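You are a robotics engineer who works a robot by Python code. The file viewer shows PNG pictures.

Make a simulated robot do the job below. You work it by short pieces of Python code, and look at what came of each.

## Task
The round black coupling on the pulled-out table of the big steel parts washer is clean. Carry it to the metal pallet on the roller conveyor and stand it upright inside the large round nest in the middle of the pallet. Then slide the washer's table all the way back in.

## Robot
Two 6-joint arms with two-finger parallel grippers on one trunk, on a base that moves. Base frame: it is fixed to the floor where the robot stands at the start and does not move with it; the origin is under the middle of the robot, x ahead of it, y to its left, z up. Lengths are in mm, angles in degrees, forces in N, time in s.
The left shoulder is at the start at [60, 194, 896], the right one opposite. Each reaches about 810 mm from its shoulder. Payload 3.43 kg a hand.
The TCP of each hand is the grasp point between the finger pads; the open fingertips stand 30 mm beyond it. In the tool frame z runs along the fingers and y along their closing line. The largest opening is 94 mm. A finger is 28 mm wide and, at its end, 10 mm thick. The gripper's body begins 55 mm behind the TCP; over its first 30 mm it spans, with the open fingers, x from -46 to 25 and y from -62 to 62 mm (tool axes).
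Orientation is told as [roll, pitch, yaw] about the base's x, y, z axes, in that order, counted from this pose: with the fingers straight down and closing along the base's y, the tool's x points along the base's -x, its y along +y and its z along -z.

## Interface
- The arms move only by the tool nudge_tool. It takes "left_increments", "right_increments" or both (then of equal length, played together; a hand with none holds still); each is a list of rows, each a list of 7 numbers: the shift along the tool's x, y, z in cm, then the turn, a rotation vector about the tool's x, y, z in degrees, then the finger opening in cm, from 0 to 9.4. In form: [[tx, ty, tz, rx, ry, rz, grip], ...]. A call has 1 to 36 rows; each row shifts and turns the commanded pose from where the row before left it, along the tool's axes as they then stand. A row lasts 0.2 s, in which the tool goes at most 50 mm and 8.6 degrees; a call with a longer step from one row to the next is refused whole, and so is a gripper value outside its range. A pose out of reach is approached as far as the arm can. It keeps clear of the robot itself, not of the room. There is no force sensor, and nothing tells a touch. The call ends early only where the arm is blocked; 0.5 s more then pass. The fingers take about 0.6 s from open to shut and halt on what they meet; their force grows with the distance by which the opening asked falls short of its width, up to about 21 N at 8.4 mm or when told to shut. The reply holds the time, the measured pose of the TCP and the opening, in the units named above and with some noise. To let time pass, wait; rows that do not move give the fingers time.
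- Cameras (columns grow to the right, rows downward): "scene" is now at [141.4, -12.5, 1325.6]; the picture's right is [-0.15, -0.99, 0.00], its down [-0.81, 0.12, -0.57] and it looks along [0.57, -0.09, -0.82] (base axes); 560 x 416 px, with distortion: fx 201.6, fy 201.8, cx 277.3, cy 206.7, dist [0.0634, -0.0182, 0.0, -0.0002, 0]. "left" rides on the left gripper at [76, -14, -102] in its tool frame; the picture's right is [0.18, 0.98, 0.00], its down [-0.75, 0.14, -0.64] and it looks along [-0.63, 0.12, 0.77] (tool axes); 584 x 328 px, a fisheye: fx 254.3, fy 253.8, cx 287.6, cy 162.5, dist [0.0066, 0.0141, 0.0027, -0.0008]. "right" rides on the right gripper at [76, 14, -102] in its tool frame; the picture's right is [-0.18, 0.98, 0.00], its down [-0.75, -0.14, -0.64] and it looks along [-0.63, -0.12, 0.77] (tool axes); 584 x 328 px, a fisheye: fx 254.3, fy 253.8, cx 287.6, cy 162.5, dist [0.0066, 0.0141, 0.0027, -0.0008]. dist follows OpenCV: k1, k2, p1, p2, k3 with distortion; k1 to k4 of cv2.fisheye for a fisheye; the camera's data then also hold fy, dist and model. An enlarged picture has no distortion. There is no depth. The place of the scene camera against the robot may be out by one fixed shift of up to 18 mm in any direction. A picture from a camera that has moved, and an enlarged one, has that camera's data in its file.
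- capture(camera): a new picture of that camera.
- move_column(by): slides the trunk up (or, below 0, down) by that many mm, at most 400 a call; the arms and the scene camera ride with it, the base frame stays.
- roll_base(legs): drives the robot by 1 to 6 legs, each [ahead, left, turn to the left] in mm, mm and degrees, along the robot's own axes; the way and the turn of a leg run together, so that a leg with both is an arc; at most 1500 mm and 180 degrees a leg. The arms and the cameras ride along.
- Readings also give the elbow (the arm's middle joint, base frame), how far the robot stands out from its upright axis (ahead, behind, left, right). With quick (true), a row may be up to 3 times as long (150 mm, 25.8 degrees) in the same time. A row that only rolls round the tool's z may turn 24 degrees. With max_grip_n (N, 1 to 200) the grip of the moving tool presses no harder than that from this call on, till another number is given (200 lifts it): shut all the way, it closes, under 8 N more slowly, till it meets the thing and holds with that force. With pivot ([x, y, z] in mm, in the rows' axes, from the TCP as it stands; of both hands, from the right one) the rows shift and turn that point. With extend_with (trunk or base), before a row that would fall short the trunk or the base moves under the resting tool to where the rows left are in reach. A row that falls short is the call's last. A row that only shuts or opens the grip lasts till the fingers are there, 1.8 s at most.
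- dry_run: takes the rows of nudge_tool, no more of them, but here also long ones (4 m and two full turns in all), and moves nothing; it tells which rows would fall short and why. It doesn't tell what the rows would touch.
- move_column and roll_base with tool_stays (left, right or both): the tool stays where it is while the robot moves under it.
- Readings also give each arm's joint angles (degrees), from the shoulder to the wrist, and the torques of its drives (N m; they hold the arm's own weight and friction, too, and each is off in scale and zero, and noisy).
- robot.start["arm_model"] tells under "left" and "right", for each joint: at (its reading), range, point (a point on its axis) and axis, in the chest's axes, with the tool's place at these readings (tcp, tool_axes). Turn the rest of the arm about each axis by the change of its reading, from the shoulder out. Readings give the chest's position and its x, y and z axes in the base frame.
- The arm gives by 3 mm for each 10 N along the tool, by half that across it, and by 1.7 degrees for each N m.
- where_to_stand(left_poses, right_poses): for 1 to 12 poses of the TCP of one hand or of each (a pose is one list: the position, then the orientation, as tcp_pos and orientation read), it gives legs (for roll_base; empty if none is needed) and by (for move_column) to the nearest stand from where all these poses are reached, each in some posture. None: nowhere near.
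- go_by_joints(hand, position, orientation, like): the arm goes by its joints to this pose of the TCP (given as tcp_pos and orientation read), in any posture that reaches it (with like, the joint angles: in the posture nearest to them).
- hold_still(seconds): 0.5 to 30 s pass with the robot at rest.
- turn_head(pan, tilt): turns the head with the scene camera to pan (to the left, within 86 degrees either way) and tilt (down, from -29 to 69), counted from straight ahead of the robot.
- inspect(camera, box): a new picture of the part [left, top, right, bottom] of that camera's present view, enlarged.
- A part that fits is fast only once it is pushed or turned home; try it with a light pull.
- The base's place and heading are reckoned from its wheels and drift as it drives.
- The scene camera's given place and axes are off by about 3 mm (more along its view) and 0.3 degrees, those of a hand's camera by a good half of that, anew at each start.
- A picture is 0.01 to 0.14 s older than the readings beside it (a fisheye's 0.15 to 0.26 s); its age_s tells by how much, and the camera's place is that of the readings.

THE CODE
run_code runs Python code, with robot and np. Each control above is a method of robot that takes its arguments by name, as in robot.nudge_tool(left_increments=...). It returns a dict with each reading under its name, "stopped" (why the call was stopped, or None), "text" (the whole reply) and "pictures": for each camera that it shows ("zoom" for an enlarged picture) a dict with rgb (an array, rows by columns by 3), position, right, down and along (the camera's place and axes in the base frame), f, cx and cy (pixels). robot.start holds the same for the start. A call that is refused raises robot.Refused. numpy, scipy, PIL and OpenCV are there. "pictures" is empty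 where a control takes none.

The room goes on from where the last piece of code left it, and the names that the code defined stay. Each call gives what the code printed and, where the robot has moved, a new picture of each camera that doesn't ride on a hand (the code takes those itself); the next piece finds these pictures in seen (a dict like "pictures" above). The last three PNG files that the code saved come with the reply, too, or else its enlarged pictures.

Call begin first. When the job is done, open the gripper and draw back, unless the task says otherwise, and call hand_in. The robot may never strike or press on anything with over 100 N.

Request:
begin()

```text
The code runs in /workdir/runs/start0.
t: 0.0
left_tcp_pos: [516.0, 307.2, 895.3]
left_orientation: [0.0, -0.1, 0.0]
left_gripper_width: 93.8
left_joint angles: [4.6, 26.9, 0.0, 77.9, -20.8, 74.5, 0.9]
left_joint torques: [-5.33, -13.85, 0.07, -4.84, 0.0, 0.01, 0.04]
left_elbow: [234.4, 303.4, 1141.8]
right_tcp_pos: [397.7, -129.0, 940.2]
right_orientation: [0.0, 0.0, 0.0]
right_gripper_width: 94.3
right_joint angles: [-23.4, 12.1, 0.0, 104.1, -19.2, 73.0, 30.5]
right_joint torques: [-3.15, -7.61, 0.02, -5.26, 0.03, -0.05, -0.01]
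right_elbow: [151.0, -260.4, 1195.7]
trunk travel left (down, up): [-325.0, 265.0]
robot x, y, heading: [1.7, -0.9, -0.3]
stands out: [561.0, 306.0, 370.0, 354.0]
chest position: [0.2, -0.3, 896.3]
chest axes: [[1.0, 0.0, 0.0], [0.0, 1.0, 0.0], [0.0, 0.0, 1.0]]
head pan, tilt: [-8.7, 55.0]
at 0 s; pictures: scene
```

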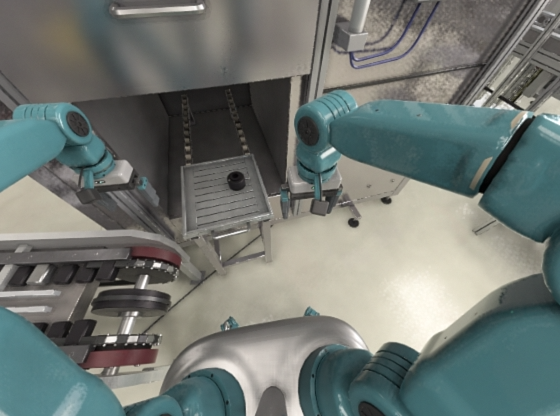

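```python
import pprint, cv2
from PIL import Image
s=robot.start
for k,v in s.items():
    if k!='pictures': print(k, v)
print({k:v for k,v in s['pictures']['scene'].items() if k!='rgb'})
def save(p,name,scale=1):
    im=Image.fromarray(np.asarray(p['rgb']).astype(np.uint8))
    if scale!=1: im=im.resize((int(im.width*scale),int(im.height*scale)),Image.LANCZOS)
    im.save(name)
z=robot.inspect(camera='scene',box=[160,130,300,270])
print(z['text'])
print({k:v for k,v in z['pictures']['zoom'].items() if k!='rgb'})
save(z['pictures']['zoom'],'z.png')
l=robot.capture(camera='left'); save(l['pictures']['left'],'l.png',2)
r=robot.capture(camera='right'); save(r['pictures']['right'],'r.png',2)
print({k:v for k,v in l['pictures']['left'].items() if k!='rgb'})
```

```text
stopped None
text t: 0.0
left_tcp_pos: [516.0, 307.2, 895.3]
left_orientation: [0.0, -0.1, 0.0]
left_gripper_width: 93.8
left_joint angles: [4.6, 26.9, 0.0, 77.9, -20.8, 74.5, 0.9]
left_joint torques: [-5.33, -13.85, 0.07, -4.84, 0.0, 0.01, 0.04]
left_elbow: [234.4, 303.4, 1141.8]
right_tcp_pos: [397.7, -129.0, 940.2]
right_orientation: [0.0, 0.0, 0.0]
right_gripper_width: 94.3
right_joint angles: [-23.4, 12.1, 0.0, 104.1, -19.2, 73.0, 30.5]
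right_joint torques: [-3.15, -7.61, 0.02, -5.26, 0.03, -0.05, -0.01]
right_elbow: [151.0, -260.4, 1195.7]
trunk travel left (down, up): [-325.0, 265.0]
robot x, y, heading: [1.7, -0.9, -0.3]
stands out: [561.0, 306.0, 370.0, 354.0]
chest position: [0.2, -0.3, 896.3]
chest axes: [[1.0, 0.0, 0.0], [0.0, 1.0, 0.0], [0.0, 0.0, 1.0]]
head pan, tilt: [-8.7, 55.0]
t 0.0
left_tcp_pos [516.0, 307.2, 895.3]
left_orientation [0.0, -0.1, 0.0]
left_gripper_width 93.8
left_joint angles [4.6, 26.9, 0.0, 77.9, -20.8, 74.5, 0.9]
left_joint torques [-5.33, -13.85, 0.07, -4.84, 0.0, 0.01, 0.04]
left_elbow [234.4, 303.4, 1141.8]
right_tcp_pos [397.7, -129.0, 940.2]
right_orientation [0.0, 0.0, 0.0]
right_gripper_width 94.3
right_joint angles [-23.4, 12.1, 0.0, 104.1, -19.2, 73.0, 30.5]
right_joint torques [-3.15, -7.61, 0.02, -5.26, 0.03, -0.05, -0.01]
right_elbow [151.0, -260.4, 1195.7]
trunk travel left (down, up) [-325.0, 265.0]
robot x, y, heading [1.7, -0.9, -0.3]
stands out [561.0, 306.0, 370.0, 354.0]
chest position [0.2, -0.3, 896.3]
chest axes [[1.0, 0.0, 0.0], [0.0, 1.0, 0.0], [0.0, 0.0, 1.0]]
head pan, tilt [-8.7, 55.0]
arm_model {'left': {'at': [4.57, 26.89, 0.0, 77.94, -20.79, 74.52, 0.94], 'range': [[-129.0, 129.0], [-84.0, 118.0], [0.0, 0.0], [2.0, 147.0], [-164.0, 164.0], [-115.0, 115.0], [-172.0, 172.0]], 'point': [[60.0, 140.8, -146.8], [60.0, 194.4, 0.0], [103.1, 226.8, 78.9], [234.8, 299.5, 247.3], [330.5, 310.4, 254.7], [514.9, 307.4, 203.6], [514.9, 307.5, 133.6]], 'axis': [[0.0, 0.3429, 0.9394], [-0.0797, 0.9364, -0.3418], [0.0, 0.0, 0.0], [-0.0797, 0.9364, -0.3418], [-0.9636, 0.0154, 0.267], [0.0161, 0.9999, 0.0003], [0.0, -0.0003, 1.0]], 'slides': [False, False, False, False, False, False, False], 'tcp': [514.9, 307.5, -1.4], 'tool_axes': [[-1.0, -0.0003, 0.0], [-0.0003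, 1.0, 0.0003], [0.0, 0.0003, -1.0]]}, 'right': {'at': [-23.38, 12.11, 0.0, 104.09, -19.21, 72.99, 30.54], 'range': [[-129.0, 129.0], [-84.0, 118.0], [0.0, 0.0], [2.0, 147.0], [-164.0, 164.0], [-115.0, 115.0], [-172.0, 172.0]], 'point': [[60.0, -140.8, -146.8], [60.0, -194.4, 0.0], [78.4, -219.0, 90.5], [152.8, -261.0, 299.5], [241.1, -222.3, 304.7], [398.7, -129.3, 248.8], [398.7, -129.3, 178.8]], 'axis': [[0.0, 0.3429, -0.9394], [-0.3969, 0.8622, 0.3148], [0.0, 0.0, 0.0], [-0.3969, 0.8622, 0.3148], [0.8236, 0.4859, -0.2925], [-0.5081, 0.8613, 0.0001], [-0.0001, 0.0, -1.0]], 'slides': [False, False, False, False, False, False, False], 'tcp': [398.7, -129.3, 43.8], 'tool_axes': [[-1.0, 0.0, 0.0001], [0.0, 1.0, 0.0], [-0.0001, 0.0, -1.0]]}}
{'position': array([ 141.4,  -12.5, 1325.6]), 'right': array([-0.1512, -0.9885,  0.    ]), 'down': array([-0.8098,  0.1239, -0.5735]), 'along': array([ 0.5669, -0.0867, -0.8192]), 'f': 201.6, 'cx': 277.3, 'cy': 206.7, 'fy': 201.8, 'dist': array([ 0.0634, -0.0182,  0.    , -0.0002,  0.    ]), 'model': 'radial', 'age_s': 0.131}
2.98 times; it has an f, cx and cy of its own
{'position': array([ 141.4,  -12.5, 1325.6]), 'right': array([-0.1512, -0.9885,  0.    ]), 'down': array([-0.8098,  0.1239, -0.5735]), 'along': array([ 0.5669, -0.0867, -0.8192]), 'f': 601.0, 'cx': 417.6, 'cy': 226.4, 'age_s': 0.131}
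{'position': array([438.9, 293. , 998.3]), 'right': array([-1.841e-01,  9.829e-01,  6.000e-04]), 'down': array([0.7534, 0.1407, 0.6422]), 'along': array([ 0.6312,  0.1186, -0.7665]), 'f': 254.3, 'cx': 287.6, 'cy': 162.5, 'fy': 253.8, 'dist': array([ 0.0066,  0.0141,  0.0027, -0.0008]), 'model': 'fisheye', 'age_s': 0.196}
at 0 s; pictures: z.png, l.png, r.png
```

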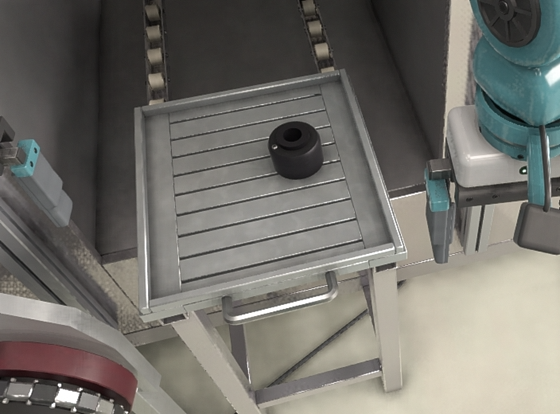

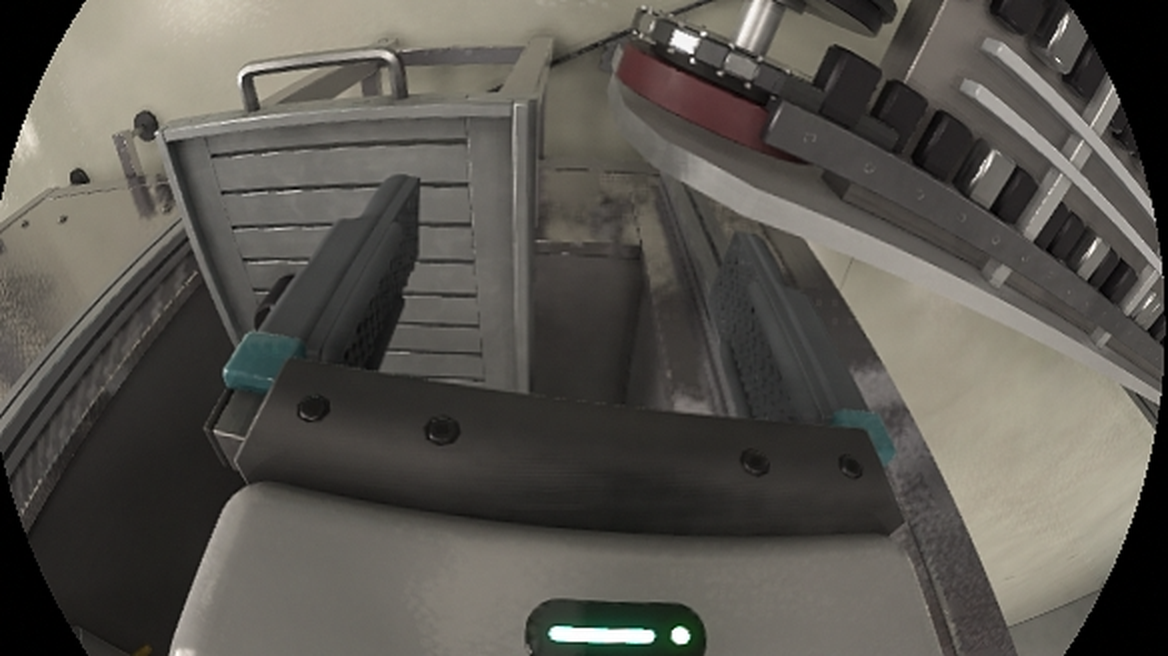

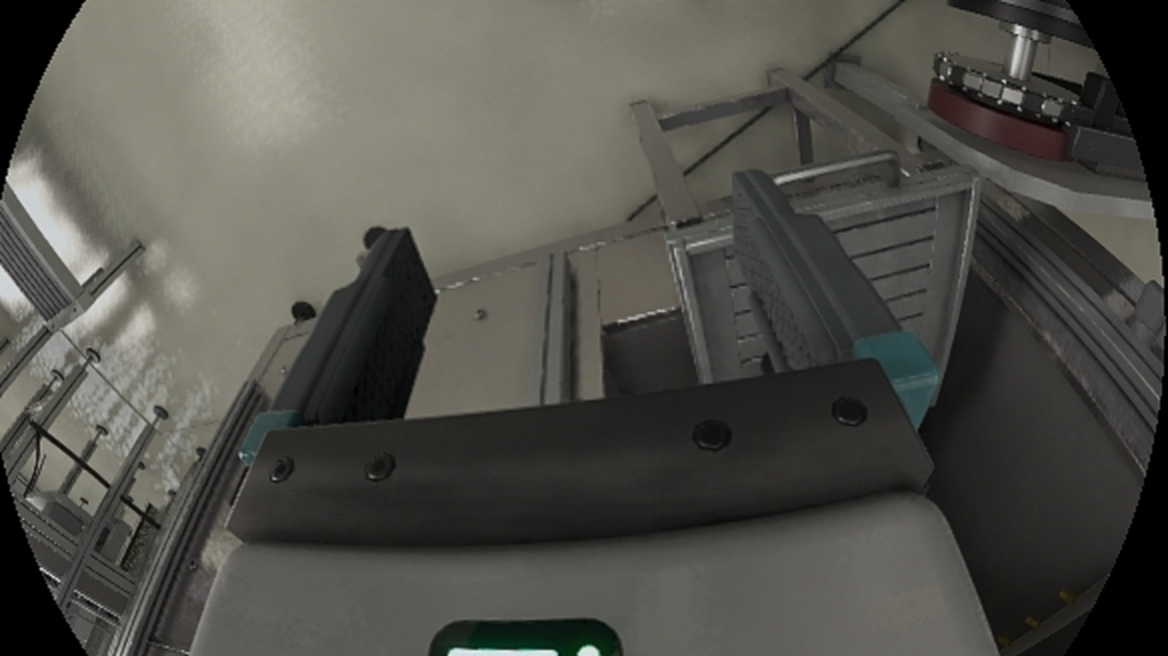

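```python
P={}
P['s0']=s['pictures']['scene']; P['z0']=z['pictures']['zoom']; P['l0']=l['pictures']['left']; P['r0']=r['pictures']['right']
for i,(pan,tilt) in enumerate([(45,45),(86,35),(0,15)]):
    a=robot.turn_head(pan=pan,tilt=tilt)
    p=a['pictures'].get('scene') or robot.capture(camera='scene')['pictures']['scene']
    P['h%d'%i]=p
    save(p,'h%d.png'%i,2)
print(a['text'])
```

```text
t: 5.1
left_tcp_pos: [516.0, 307.2, 895.2]
left_orientation: [0.0, -0.1, 0.0]
left_gripper_width: 93.8
left_joint angles: [4.6, 26.9, 0.0, 77.9, -20.8, 74.5, 0.9]
left_joint torques: [-5.2, -13.91, -0.05, -4.46, -0.01, 0.03, -0.01]
left_elbow: [234.4, 303.4, 1141.8]
right_tcp_pos: [397.8, -129.0, 940.2]
right_orientation: [0.0, 0.0, 0.0]
right_gripper_width: 94.3
right_joint angles: [-23.4, 12.1, 0.0, 104.1, -19.2, 73.0, 30.5]
right_joint torques: [-2.78, -7.71, -0.13, -5.37, 0.04, -0.09, -0.01]
right_elbow: [151.0, -260.4, 1195.7]
trunk travel left (down, up): [-325.0, 265.0]
robot x, y, heading: [1.7, -0.9, -0.3]
stands out: [561.0, 306.0, 370.0, 354.0]
chest position: [0.2, -0.3, 896.3]
chest axes: [[1.0, 0.0, 0.0], [0.0, 1.0, 0.0], [0.0, 0.0, 1.0]]
head pan, tilt: [0.1, 15.0]
at 5 s; pictures: scene, h0.png, h1.png, h2.png
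```

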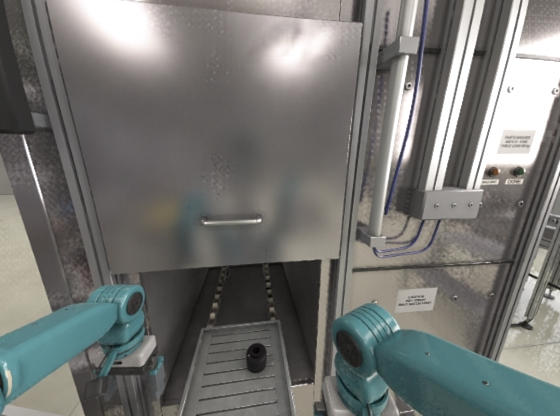

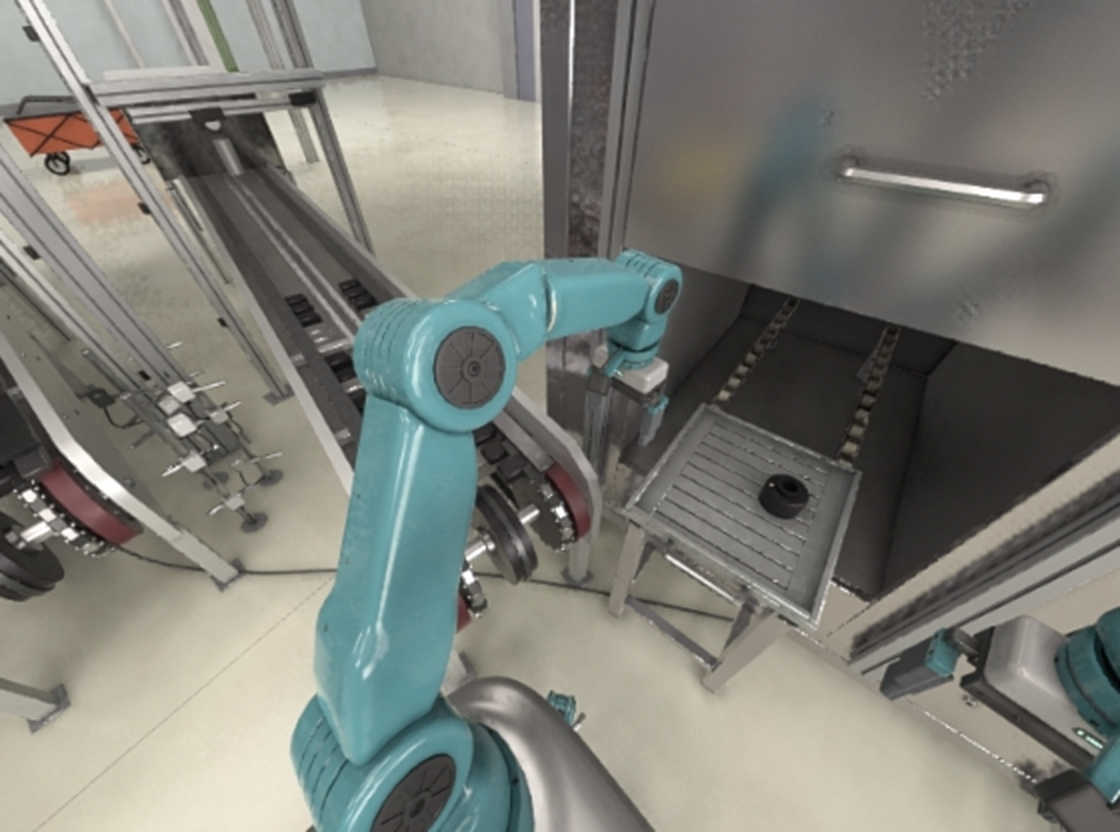

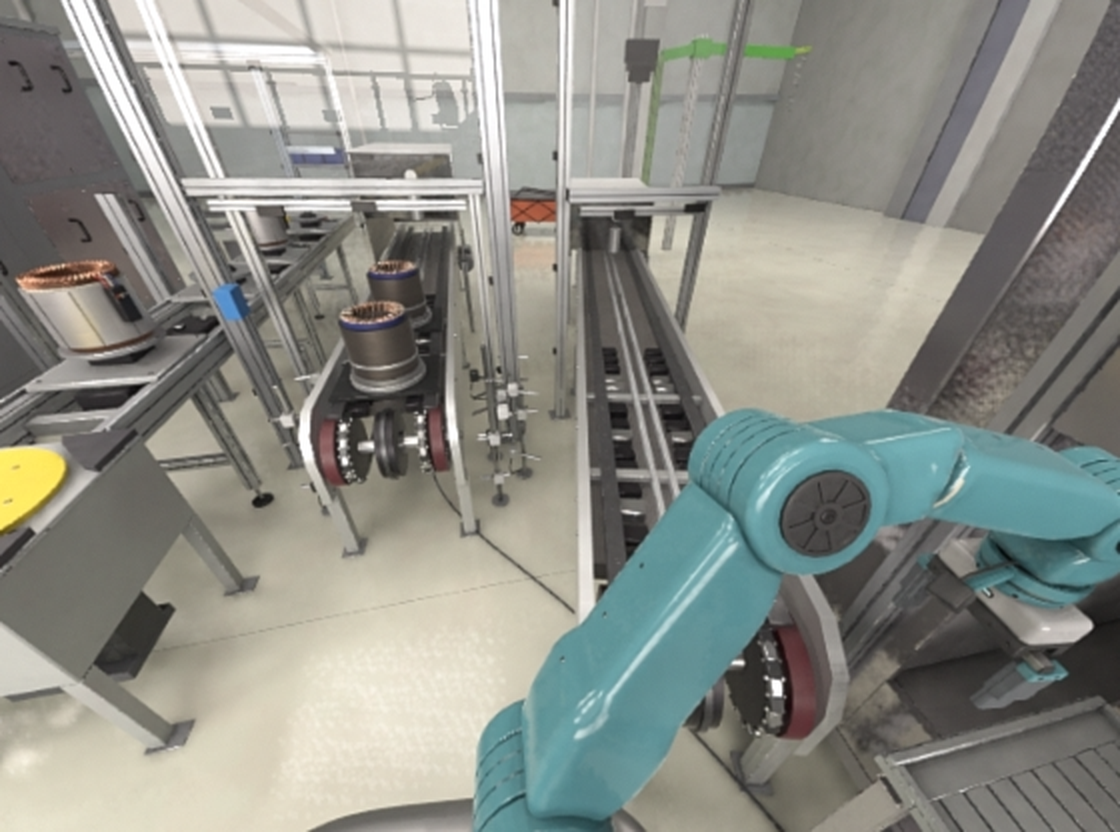

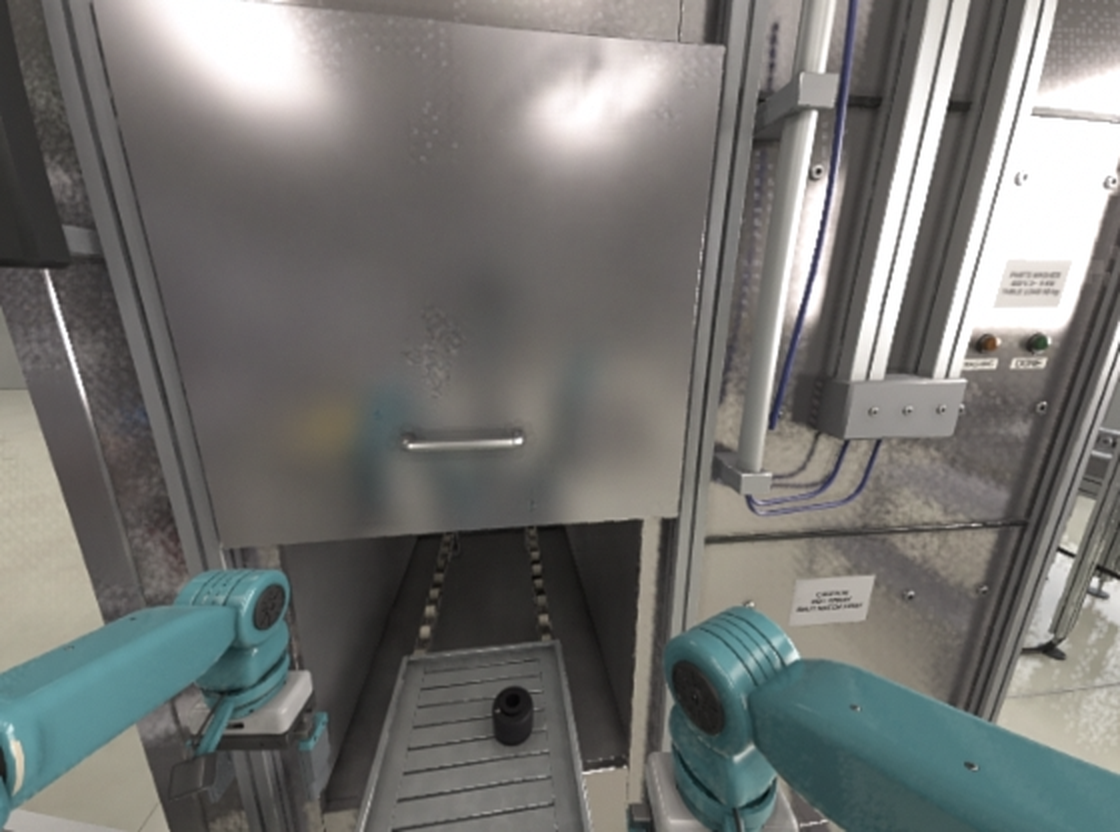

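```python
for i,(pan,tilt) in enumerate([(-45,30),(-86,25),(86,10)]):
    a=robot.turn_head(pan=pan,tilt=tilt)
    p=a['pictures'].get('scene') or robot.capture(camera='scene')['pictures']['scene']
    P['g%d'%i]=p
    save(p,'g%d.png'%i,2)
print(a['text'])
```

```text
t: 11.1
left_tcp_pos: [516.0, 307.2, 895.2]
left_orientation: [0.0, -0.1, 0.0]
left_gripper_width: 93.8
left_joint angles: [4.6, 26.9, 0.0, 77.9, -20.8, 74.5, 0.9]
left_joint torques: [-4.68, -13.93, -0.02, -4.51, 0.0, 0.09, 0.0]
left_elbow: [234.4, 303.4, 1141.8]
right_tcp_pos: [397.8, -129.0, 940.2]
right_orientation: [0.0, 0.0, 0.0]
right_gripper_width: 94.3
right_joint angles: [-23.4, 12.1, 0.0, 104.1, -19.2, 73.0, 30.5]
right_joint torques: [-2.89, -7.79, 0.16, -5.24, 0.03, -0.05, 0.0]
right_elbow: [151.0, -260.4, 1195.7]
trunk travel left (down, up): [-325.0, 265.0]
robot x, y, heading: [1.7, -0.9, -0.3]
stands out: [561.0, 306.0, 369.0, 354.0]
chest position: [0.2, -0.3, 896.3]
chest axes: [[1.0, 0.0, 0.0], [0.0, 1.0, 0.0], [0.0, 0.0, 1.0]]
head pan, tilt: [85.9, 10.0]
at 11 s; pictures: scene, g0.png, g1.png, g2.png
```

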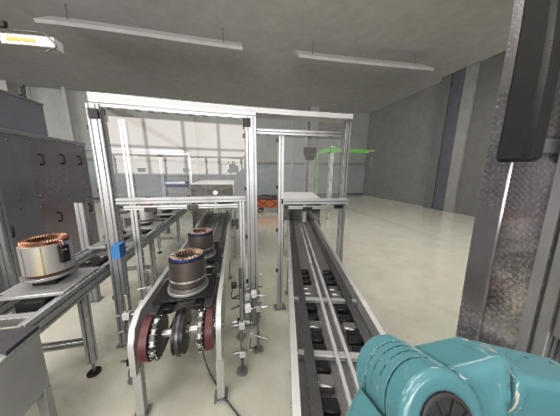

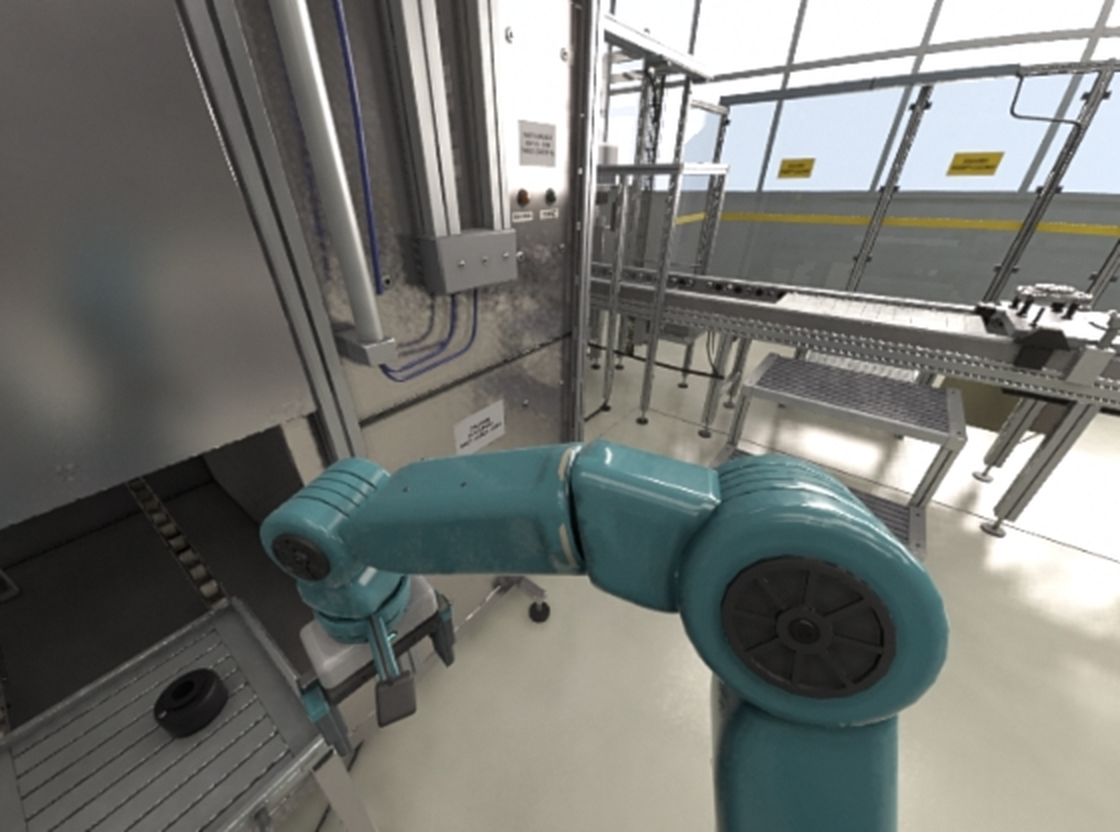

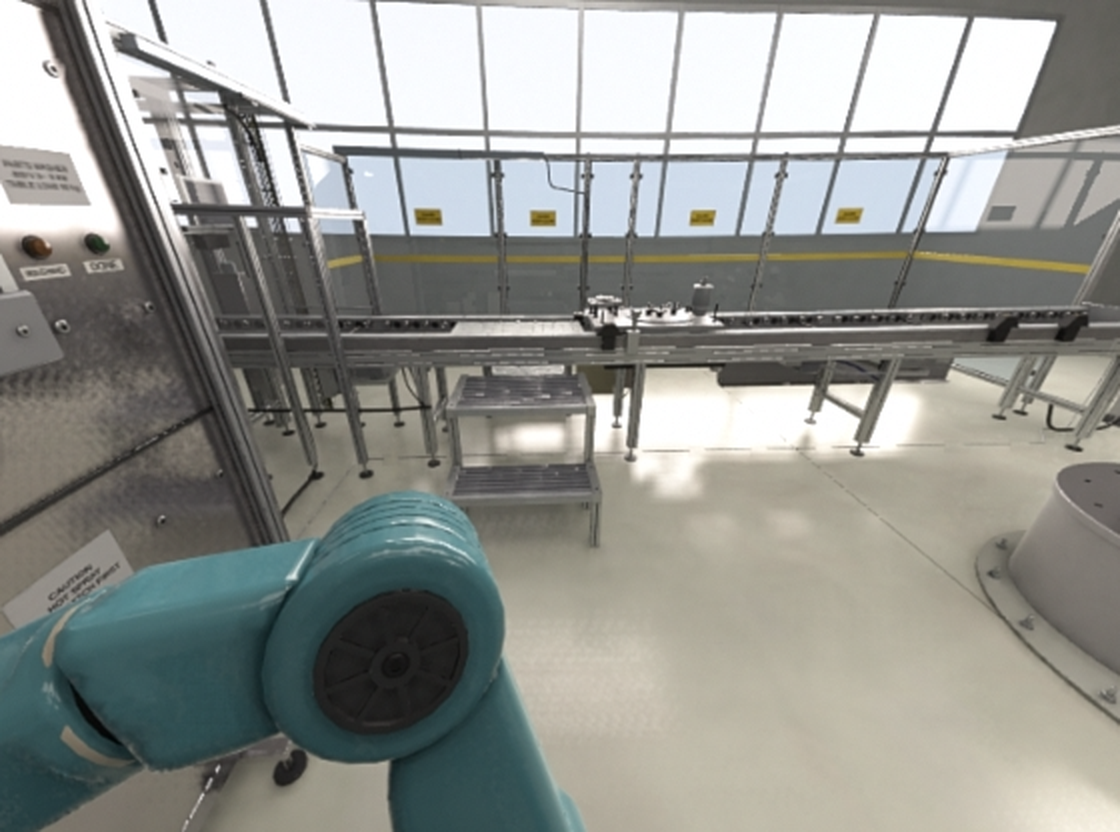

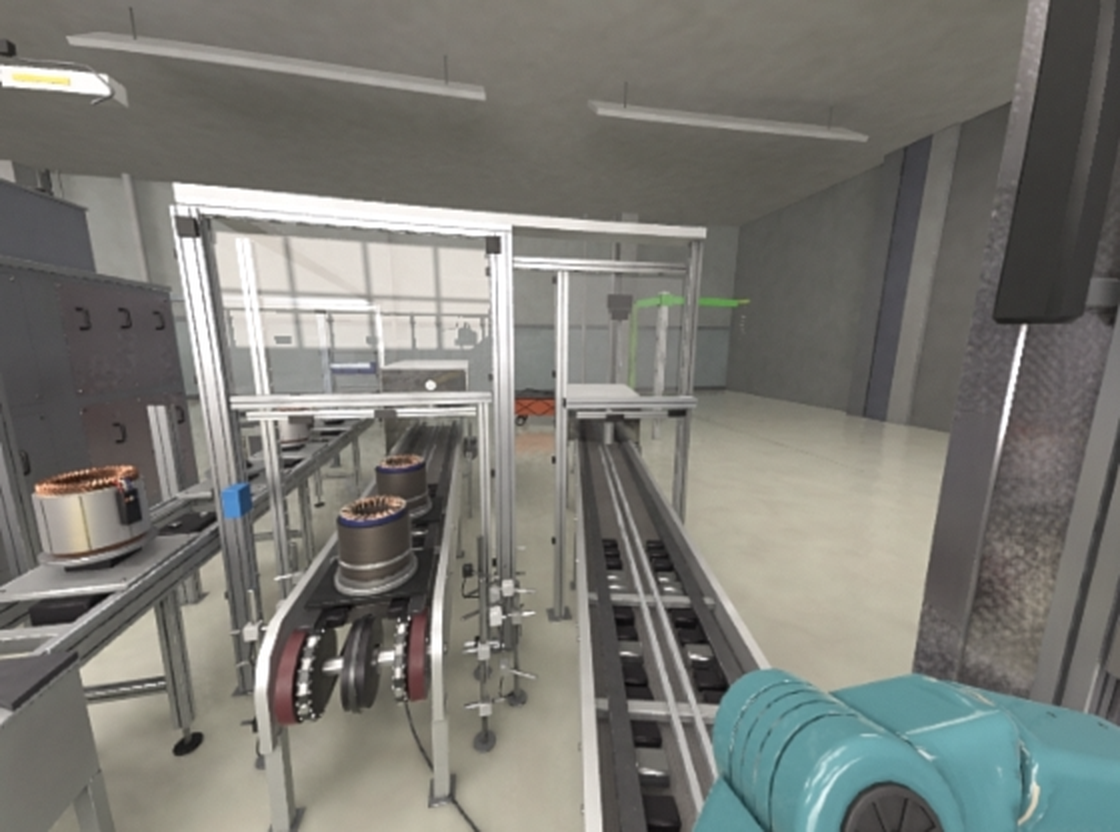

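```python
a=robot.turn_head(pan=-86,tilt=25)
z=robot.inspect(camera='scene',box=[280,120,380,195]); P['zp']=z['pictures']['zoom']; save(P['zp'],'zp.png',2)
a=robot.turn_head(pan=5,tilt=50)
z=robot.inspect(camera='scene',box=[220,150,350,290]); P['zc']=z['pictures']['zoom']; save(P['zc'],'zc.png',2)
def ray(p,u,v):
    m=p.get('model')
    fx=p['f']; fy=p.get('fy',fx)
    K=np.array([[fx,0,p['cx']],[0,fy,p['cy']],[0,0,1.]])
    pt=np.array([[[u,v]]],float)
    if m=='fisheye':
        x,y=cv2.fisheye.undistortPoints(pt,K,np.array(p['dist'],float))[0,0]
    elif m=='radial':
        x,y=cv2.undistortPointsIter(pt,K,np.array(p['dist'],float),None,None,(3,100,1e-9))[0,0]
    else:
        x=(u-p['cx'])/fx; y=(v-p['cy'])/fy
    d=np.array(p['right'])*x+np.array(p['down'])*y+np.array(p['along'])
    return np.array(p['position'],float), d/np.linalg.norm(d)
def proj(p,X):
    X=np.atleast_2d(np.array(X,float))-p['position']
    c=np.stack([X@p['right'],X@p['down'],X@p['along']],1)
    m=p.get('model'); fx=p['f']; fy=p.get('fy',fx)
    K=np.array([[fx,0,p['cx']],[0,fy,p['cy']],[0,0,1.]])
    if m=='fisheye':
        r=np.hypot(c[:,0],c[:,1]); th=np.arctan2(r,c[:,2]); k=p['dist']
        td=th*(1+k[0]*th**2+k[1]*th**4+k[2]*th**6+k[3]*th**8)
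        return np.stack([p['cx']+fx*td*c[:,0]/np.maximum(r,1e-9),p['cy']+fy*td*c[:,1]/np.maximum(r,1e-9)],1)
    d=np.array(p['dist'],float) if m=='radial' else np.zeros(5)
    return cv2.projectPoints(c.reshape(-1,1,3),np.zeros(3),np.zeros(3),K,d)[0].reshape(-1,2)
def onz(p,u,v,zz):
    o,d=ray(p,u,v); return o+d*(zz-o[2])/d[2]
def tri(obs):
    A=np.zeros((3,3));b=np.zeros(3);R=[]
    for p,u,v in obs:
        o,d=ray(p,u,v);M=np.eye(3)-np.outer(d,d);A+=M;b+=M@o;R.append((o,M))
    X=np.linalg.solve(A,b)
    return X.round(1),[round(float(np.linalg.norm(M@(X-o))),1) for o,M in R]
np.set_printoptions(suppress=True,precision=2,linewidth=160)
# table near-left corner, near-right corner
print(tri([(P['z0'],141,310),(P['l0'],524/2,101/2),(P['r0'],978/2,176/2)]))
print(tri([(P['z0'],404,251),(P['l0'],163/2,131/2),(P['r0'],668/2,236/2)]))
for uv in [(597,547),(632,458),(858,453),(366,474),(292,772)]:
    print(uv,onz(P['g1'],uv[0]/2,uv[1]/2,0))
for uv in [(1120,740),(985,590),(975,560),(1000,535)]:
    print(uv,onz(P['g1'],uv[0]/2,uv[1]/2,0))
```

```text
(array([541.5, 277.1, 632. ]), [7.4, 3.2, 4.9])
(array([590.9, -67. , 613. ]), [6.1, 3.1, 7.8])
(597, 547) [  -27.09 -1580.44     0.  ]
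(632, 458) [ -273.58 -2395.69     0.  ]
(858, 453) [-1734.48 -2576.28     0.  ]
(366, 474) [ 1350.32 -2101.06     0.  ]
(292, 772) [ 828.25 -686.46    0.  ]
(1120, 740) [-1518.81  -930.85     0.  ]
(985, 590) [-1585.92 -1481.04     0.  ]
(975, 560) [-1683.92 -1651.66     0.  ]
(1000, 535) [-1933.93 -1832.39     0.  ]
at 16 s; pictures: scene, zp.png, zc.png
```

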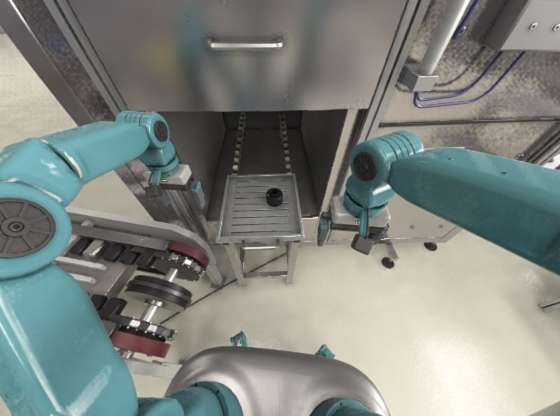

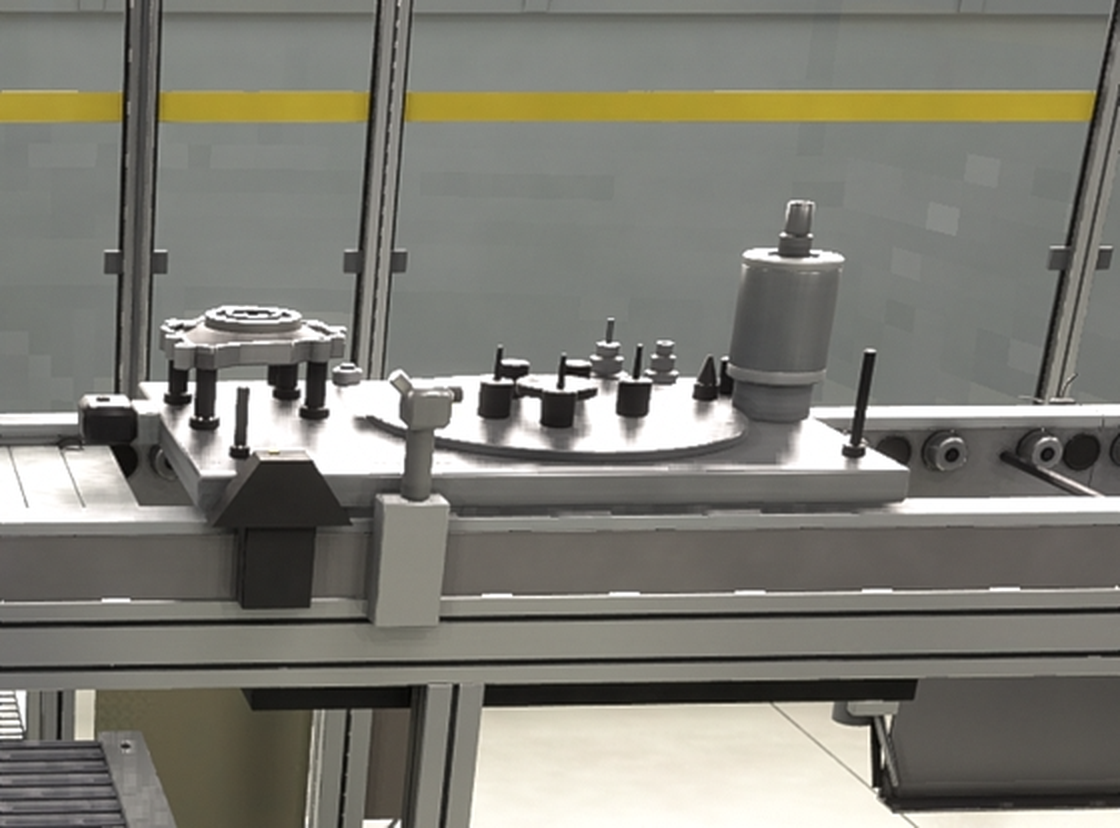

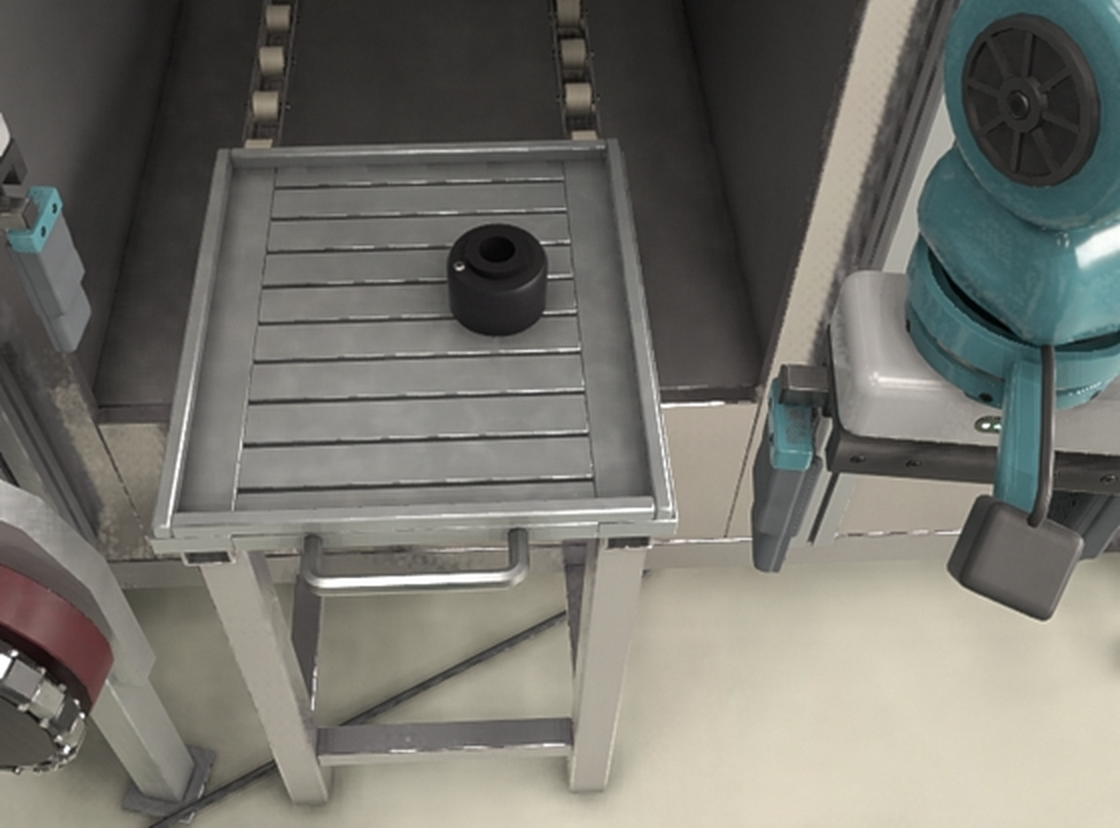

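```python
from scipy.spatial.transform import Rotation as Rot
R0=np.diag([-1.,1,-1])
def o2R(o): return Rot.from_euler('xyz',o,degrees=True).as_matrix()@R0
def R2o(R): return Rot.from_matrix(R@R0.T).as_euler('xyz',degrees=True)
ST={'last':a}
GR={'left':9.4,'right':9.4}
def upd(a):
    ST['last']=a
    if a.get('stopped'): print('STOPPED',a['stopped'])
    return a
def pose(h):
    a=ST['last']; return np.array(a[h+'_tcp_pos'],float), o2R(a[h+'_orientation'])
def mkrows(p0,Ra,p1,Rb,g,step=30,astep=7):
    rv=Rot.from_matrix(Ra.T@Rb).as_rotvec()
    n=int(max(1,np.ceil(np.linalg.norm(p1-p0)/step),np.ceil(np.degrees(np.linalg.norm(rv))/astep)))
    rows=[];R=Ra.copy()
    for i in range(n):
        t=R.T@((p1-p0)/n)/10
        rows.append([float(x) for x in t]+[float(x) for x in np.degrees(rv/n)]+[float(g)])
        R=R@Rot.from_rotvec(rv/n).as_matrix()
    return rows
def brief(a=None):
    a=a or ST['last']
    for h in ('left','right'):
        print(h,a[h+'_tcp_pos'],a[h+'_orientation'],'w',a[h+'_gripper_width'],'q',a[h+'_joint angles'],'tq',a[h+'_joint torques'],'el',a[h+'_elbow'])
    print('base',a['robot x, y, heading'],'chest',a['chest position'],'out',a['stands out'],'t',a['t'])
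def go(h,p=None,o=None,g=None,step=30,astep=7,dry=False,d=None,**kw):
    p0,Ra=pose(h)
    p1=p0 if p is None else np.array(p,float)
    if d is not None: p1=p1+np.array(d,float)
    Rb=Ra if o is None else (o2R(o) if np.ndim(o)==1 else np.array(o))
    if g is not None and not dry: GR[h]=g
    rows=mkrows(p0,Ra,p1,Rb,GR[h],step,astep)
    if dry:
        rows=mkrows(p0,Ra,p1,Rb,GR[h],max(step,np.linalg.norm(p1-p0)/30),astep)
        r=robot.dry_run(**{h+'_increments':rows}); print(r['text']); return r
    for i in range(0,len(rows),36):
        a=upd(robot.nudge_tool(**{h+'_increments':rows[i:i+36]},**kw))
        if a.get('stopped'): break
    print(h,a[h+'_tcp_pos'],a[h+'_orientation'],'w',a[h+'_gripper_width'],'tq',a[h+'_joint torques'])
    return a
def cap(c,name=None,scale=2):
    p=robot.capture(camera=c)['pictures'][c]
    if name: P[name]=p; save(p,name+'.png',scale)
    return p
def zoom(c,box,name,scale=2):
    p=robot.inspect(camera=c,box=box)['pictures']['zoom']; P[name]=p; save(p,name+'.png',scale); return p
print(onz(P['zc'],497/2,250/2,680), onz(P['zc'],497/2,250/2,660))
a=go('left',[500,250,930],[-20,-30,0])
print(a['text'])
cap('left','l1')
```

```text
[776.69  75.64 680.  ] [795.93  77.72 660.  ]
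left [499.3, 250.6, 928.6] [-20.2, -29.8, 0.1] w 93.8 tq [-2.75, -9.79, 0.02, -5.26, 0.3, -0.24, -0.03]
t: 17.9
left_tcp_pos: [499.3, 250.6, 928.6]
left_orientation: [-20.2, -29.8, 0.1]
left_gripper_width: 93.8
left_joint angles: [8.4, 7.3, 0.0, 106.3, 10.0, 39.6, -25.0]
left_joint torques: [-2.75, -9.79, 0.02, -5.26, 0.3, -0.24, -0.03]
left_elbow: [133.2, 312.0, 1187.8]
right_tcp_pos: [398.1, -128.9, 940.0]
right_orientation: [0.0, 0.0, 0.0]
right_gripper_width: 94.3
right_joint angles: [-23.4, 12.1, 0.0, 104.1, -19.2, 73.0, 30.5]
right_joint torques: [-2.98, -8.08, 0.14, -5.1, 0.05, -0.06, 0.01]
right_elbow: [151.0, -260.4, 1195.7]
left joints allow a turn about the tool's z of: [140.0, -190.0]
trunk travel left (down, up): [-325.0, 265.0]
robot x, y, heading: [1.7, -0.9, -0.3]
stands out: [534.0, 306.0, 379.0, 354.0]
chest position: [0.5, -0.2, 896.3]
chest axes: [[1.0, 0.0, -0.0004], [0.0, 1.0, -0.0001], [0.0004, 0.0001, 1.0]]
head pan, tilt: [5.0, 50.0]
at 18 s; pictures: scene, l1.png
```

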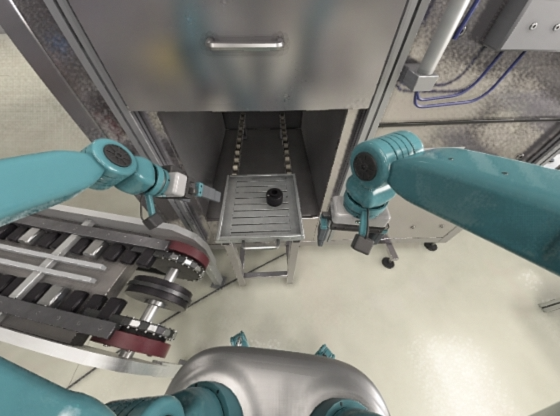

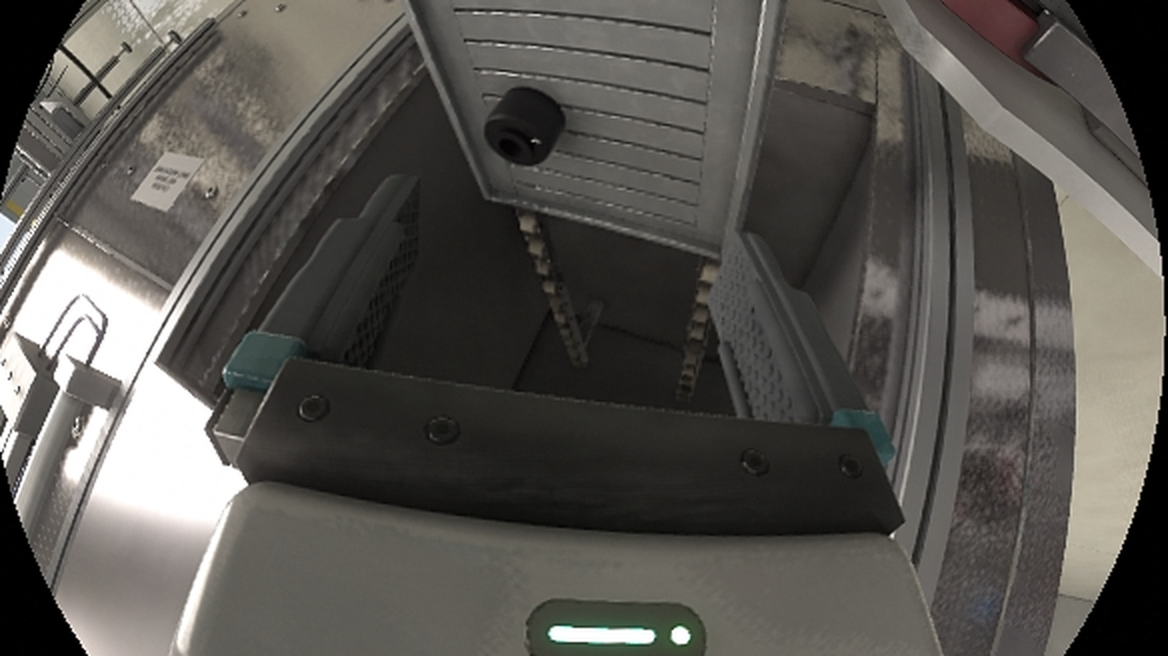

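```python
zoom('left',[222,28,302,98],'l1z',1.5)
a=go('right',[450,-120,930],[15,-25,0])
cap('right','r1')
print(proj(P['r1'],[776,75,680]))
print(tri([(P['zc'],497/2,250/2),(P['l1'],511/2,146/2)]))
print('far-right',tri([(P['zc'],616/2,140/2),(P['l1'],484/2,199/2)]))
print('door corner R',tri([(P['h2'],677/2,517/2),(P['l1'],158/2,360/2)]))
```

```text
right [451.5, -120.6, 931.0] [15.2, -25.1, -0.1] w 94.3 tq [-2.37, -7.48, 0.13, -5.53, 0.11, -0.68, -0.01]
[[343.48 100.46]]
(array([771.4,  74.4, 681.2]), [3.1, 3.1])
far-right (array([953.7, -11.3, 640.7]), [1.5, 1.5])
door corner R (array([ 804.9, -211.1, 1040. ]), [0.4, 0.4])
at 19 s; pictures: scene, l1z.png, r1.png
```

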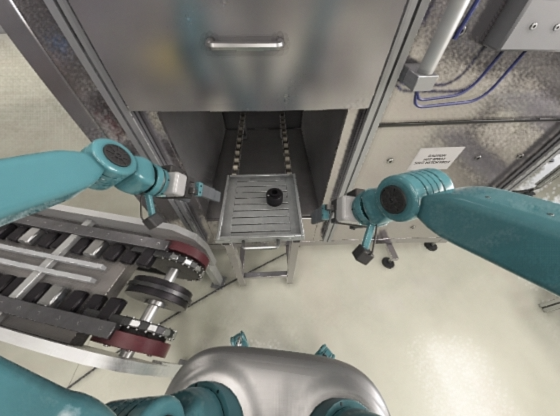

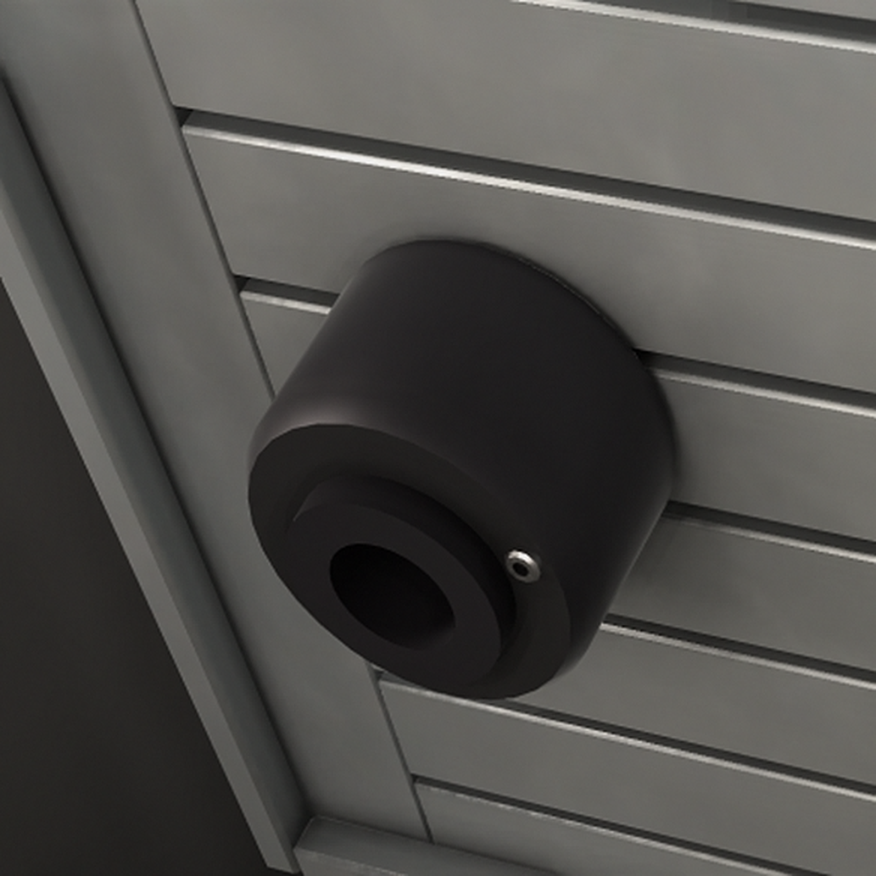

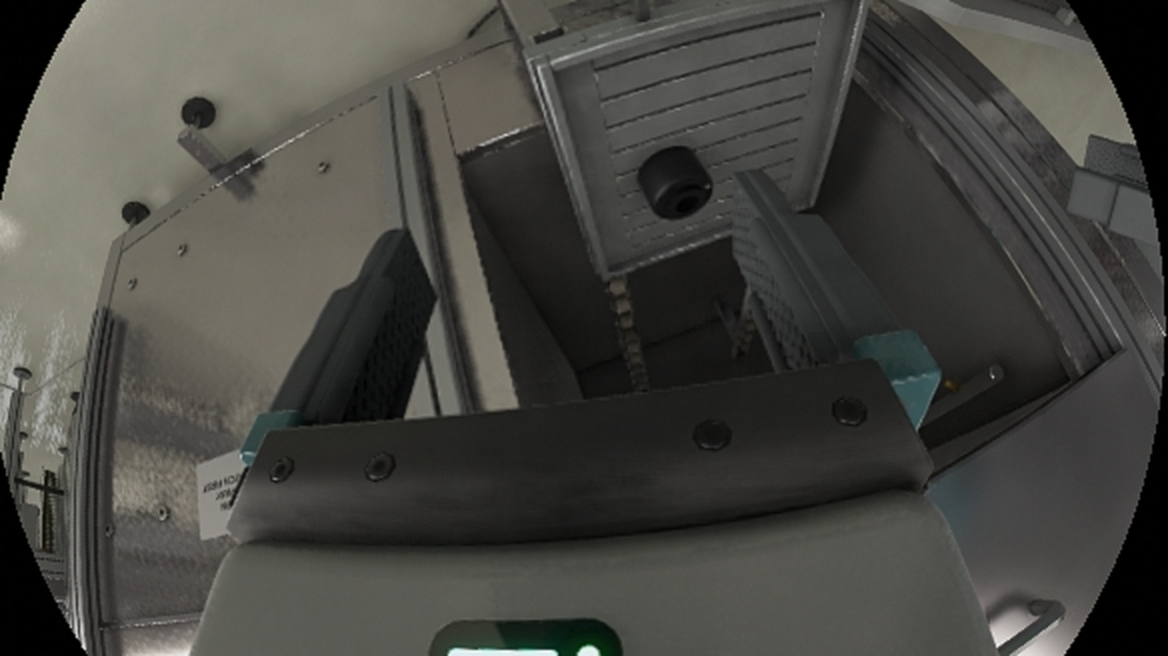

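```python
zoom('right',[298,56,378,126],'r1z',1.5)
print('door corner L',tri([(P['h2'],222/2,548/2),(P['r1'],1123/2,349/2)]))
```

```text
door corner L (array([ 701.7,  476.8, 1055.2]), [2.7, 2.7])
at 19 s; pictures: r1z.png
```

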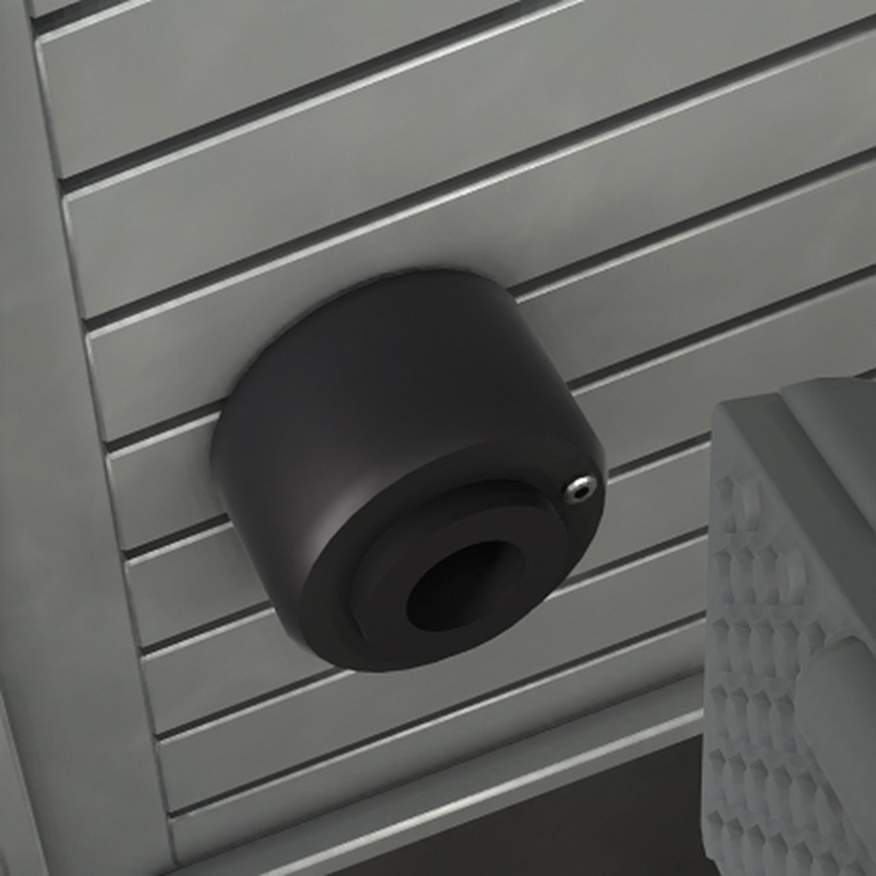

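```python
k=1.5
hole=tri([(P['l1z'],392/k,597/k),(P['r1z'],466/k,586/k)]); print('hole',hole)
screw=tri([(P['l1z'],522/k,568/k),(P['r1z'],581/k,491/k)]); print('screw',screw)
print('scene resid', proj(P['zc'],[hole[0],screw[0]])*2)
# slot ends
for nm,uv in [('l',(186,124)),('l',(243,291)),('l',(380,678)),('l',(414,781))]:
    print(onz(P['l1z'],uv[0]/k,uv[1]/k,615))
for uv in [(38,40),(63,196),(88,333),(107,455),(126,563),(141,657),(158,741),(171,820)]:
    print('r',onz(P['r1z'],uv[0]/k,uv[1]/k,615))
def circ(c,r,n=72):
    t=np.linspace(0,2*np.pi,n); return np.array(c)+np.stack([r*np.cos(t),r*np.sin(t),0*t],1)
def overlay(p,curves,name,scale=2,gamma=1):
    im=Image.fromarray(p['rgb'].astype(np.uint8)); im=np.array(im.resize((int(im.width*scale),int(im.height*scale)),Image.LANCZOS))
    if gamma!=1: im=(255*(im/255.)**gamma).astype(np.uint8)
    cols=[(255,0,0),(0,255,0),(0,160,255),(255,255,0),(255,0,255),(0,255,255)]
    for i,c in enumerate(curves):
        q=(proj(p,c)+0.5)*scale-0.5
        if len(q)==1: cv2.circle(im,tuple(int(x) for x in q[0]),3,cols[i%6],1)
        else: cv2.polylines(im,[np.round(q*16).astype(np.int32)],False,cols[i%6],1,cv2.LINE_AA,4)
    Image.fromarray(im).save(name)
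c=hole[0]
cv=[circ(c,13),circ(c,25),circ(c-[0,0,8],35),circ(c-[0,0,60],37)]
overlay(P['l1z'],cv,'o1.png',1.5,0.6);overlay(P['r1z'],cv,'o2.png',1.5,0.6)
```

```text
hole (array([773.4,  73.5, 683. ]), [3.3, 3.3])
screw (array([760. , 100.6, 677.5]), [3.4, 3.4])
scene resid [[499.4  250.54]
 [461.71 266.26]]
[736.29   2.01 615.  ]
[774.76   6.73 615.  ]
[888.26  22.22 615.  ]
[926.68  26.62 615.  ]
r [666.14  -0.21 615.  ]
r [704.93   4.95 615.  ]
r [744.42  10.89 615.  ]
r [784.35  16.12 615.  ]
r [824.72  21.96 615.  ]
r [864.1   27.25 615.  ]
r [903.93  33.61 615.  ]
r [945.21  39.33 615.  ]
at 19 s; pictures: o1.png, o2.png
```

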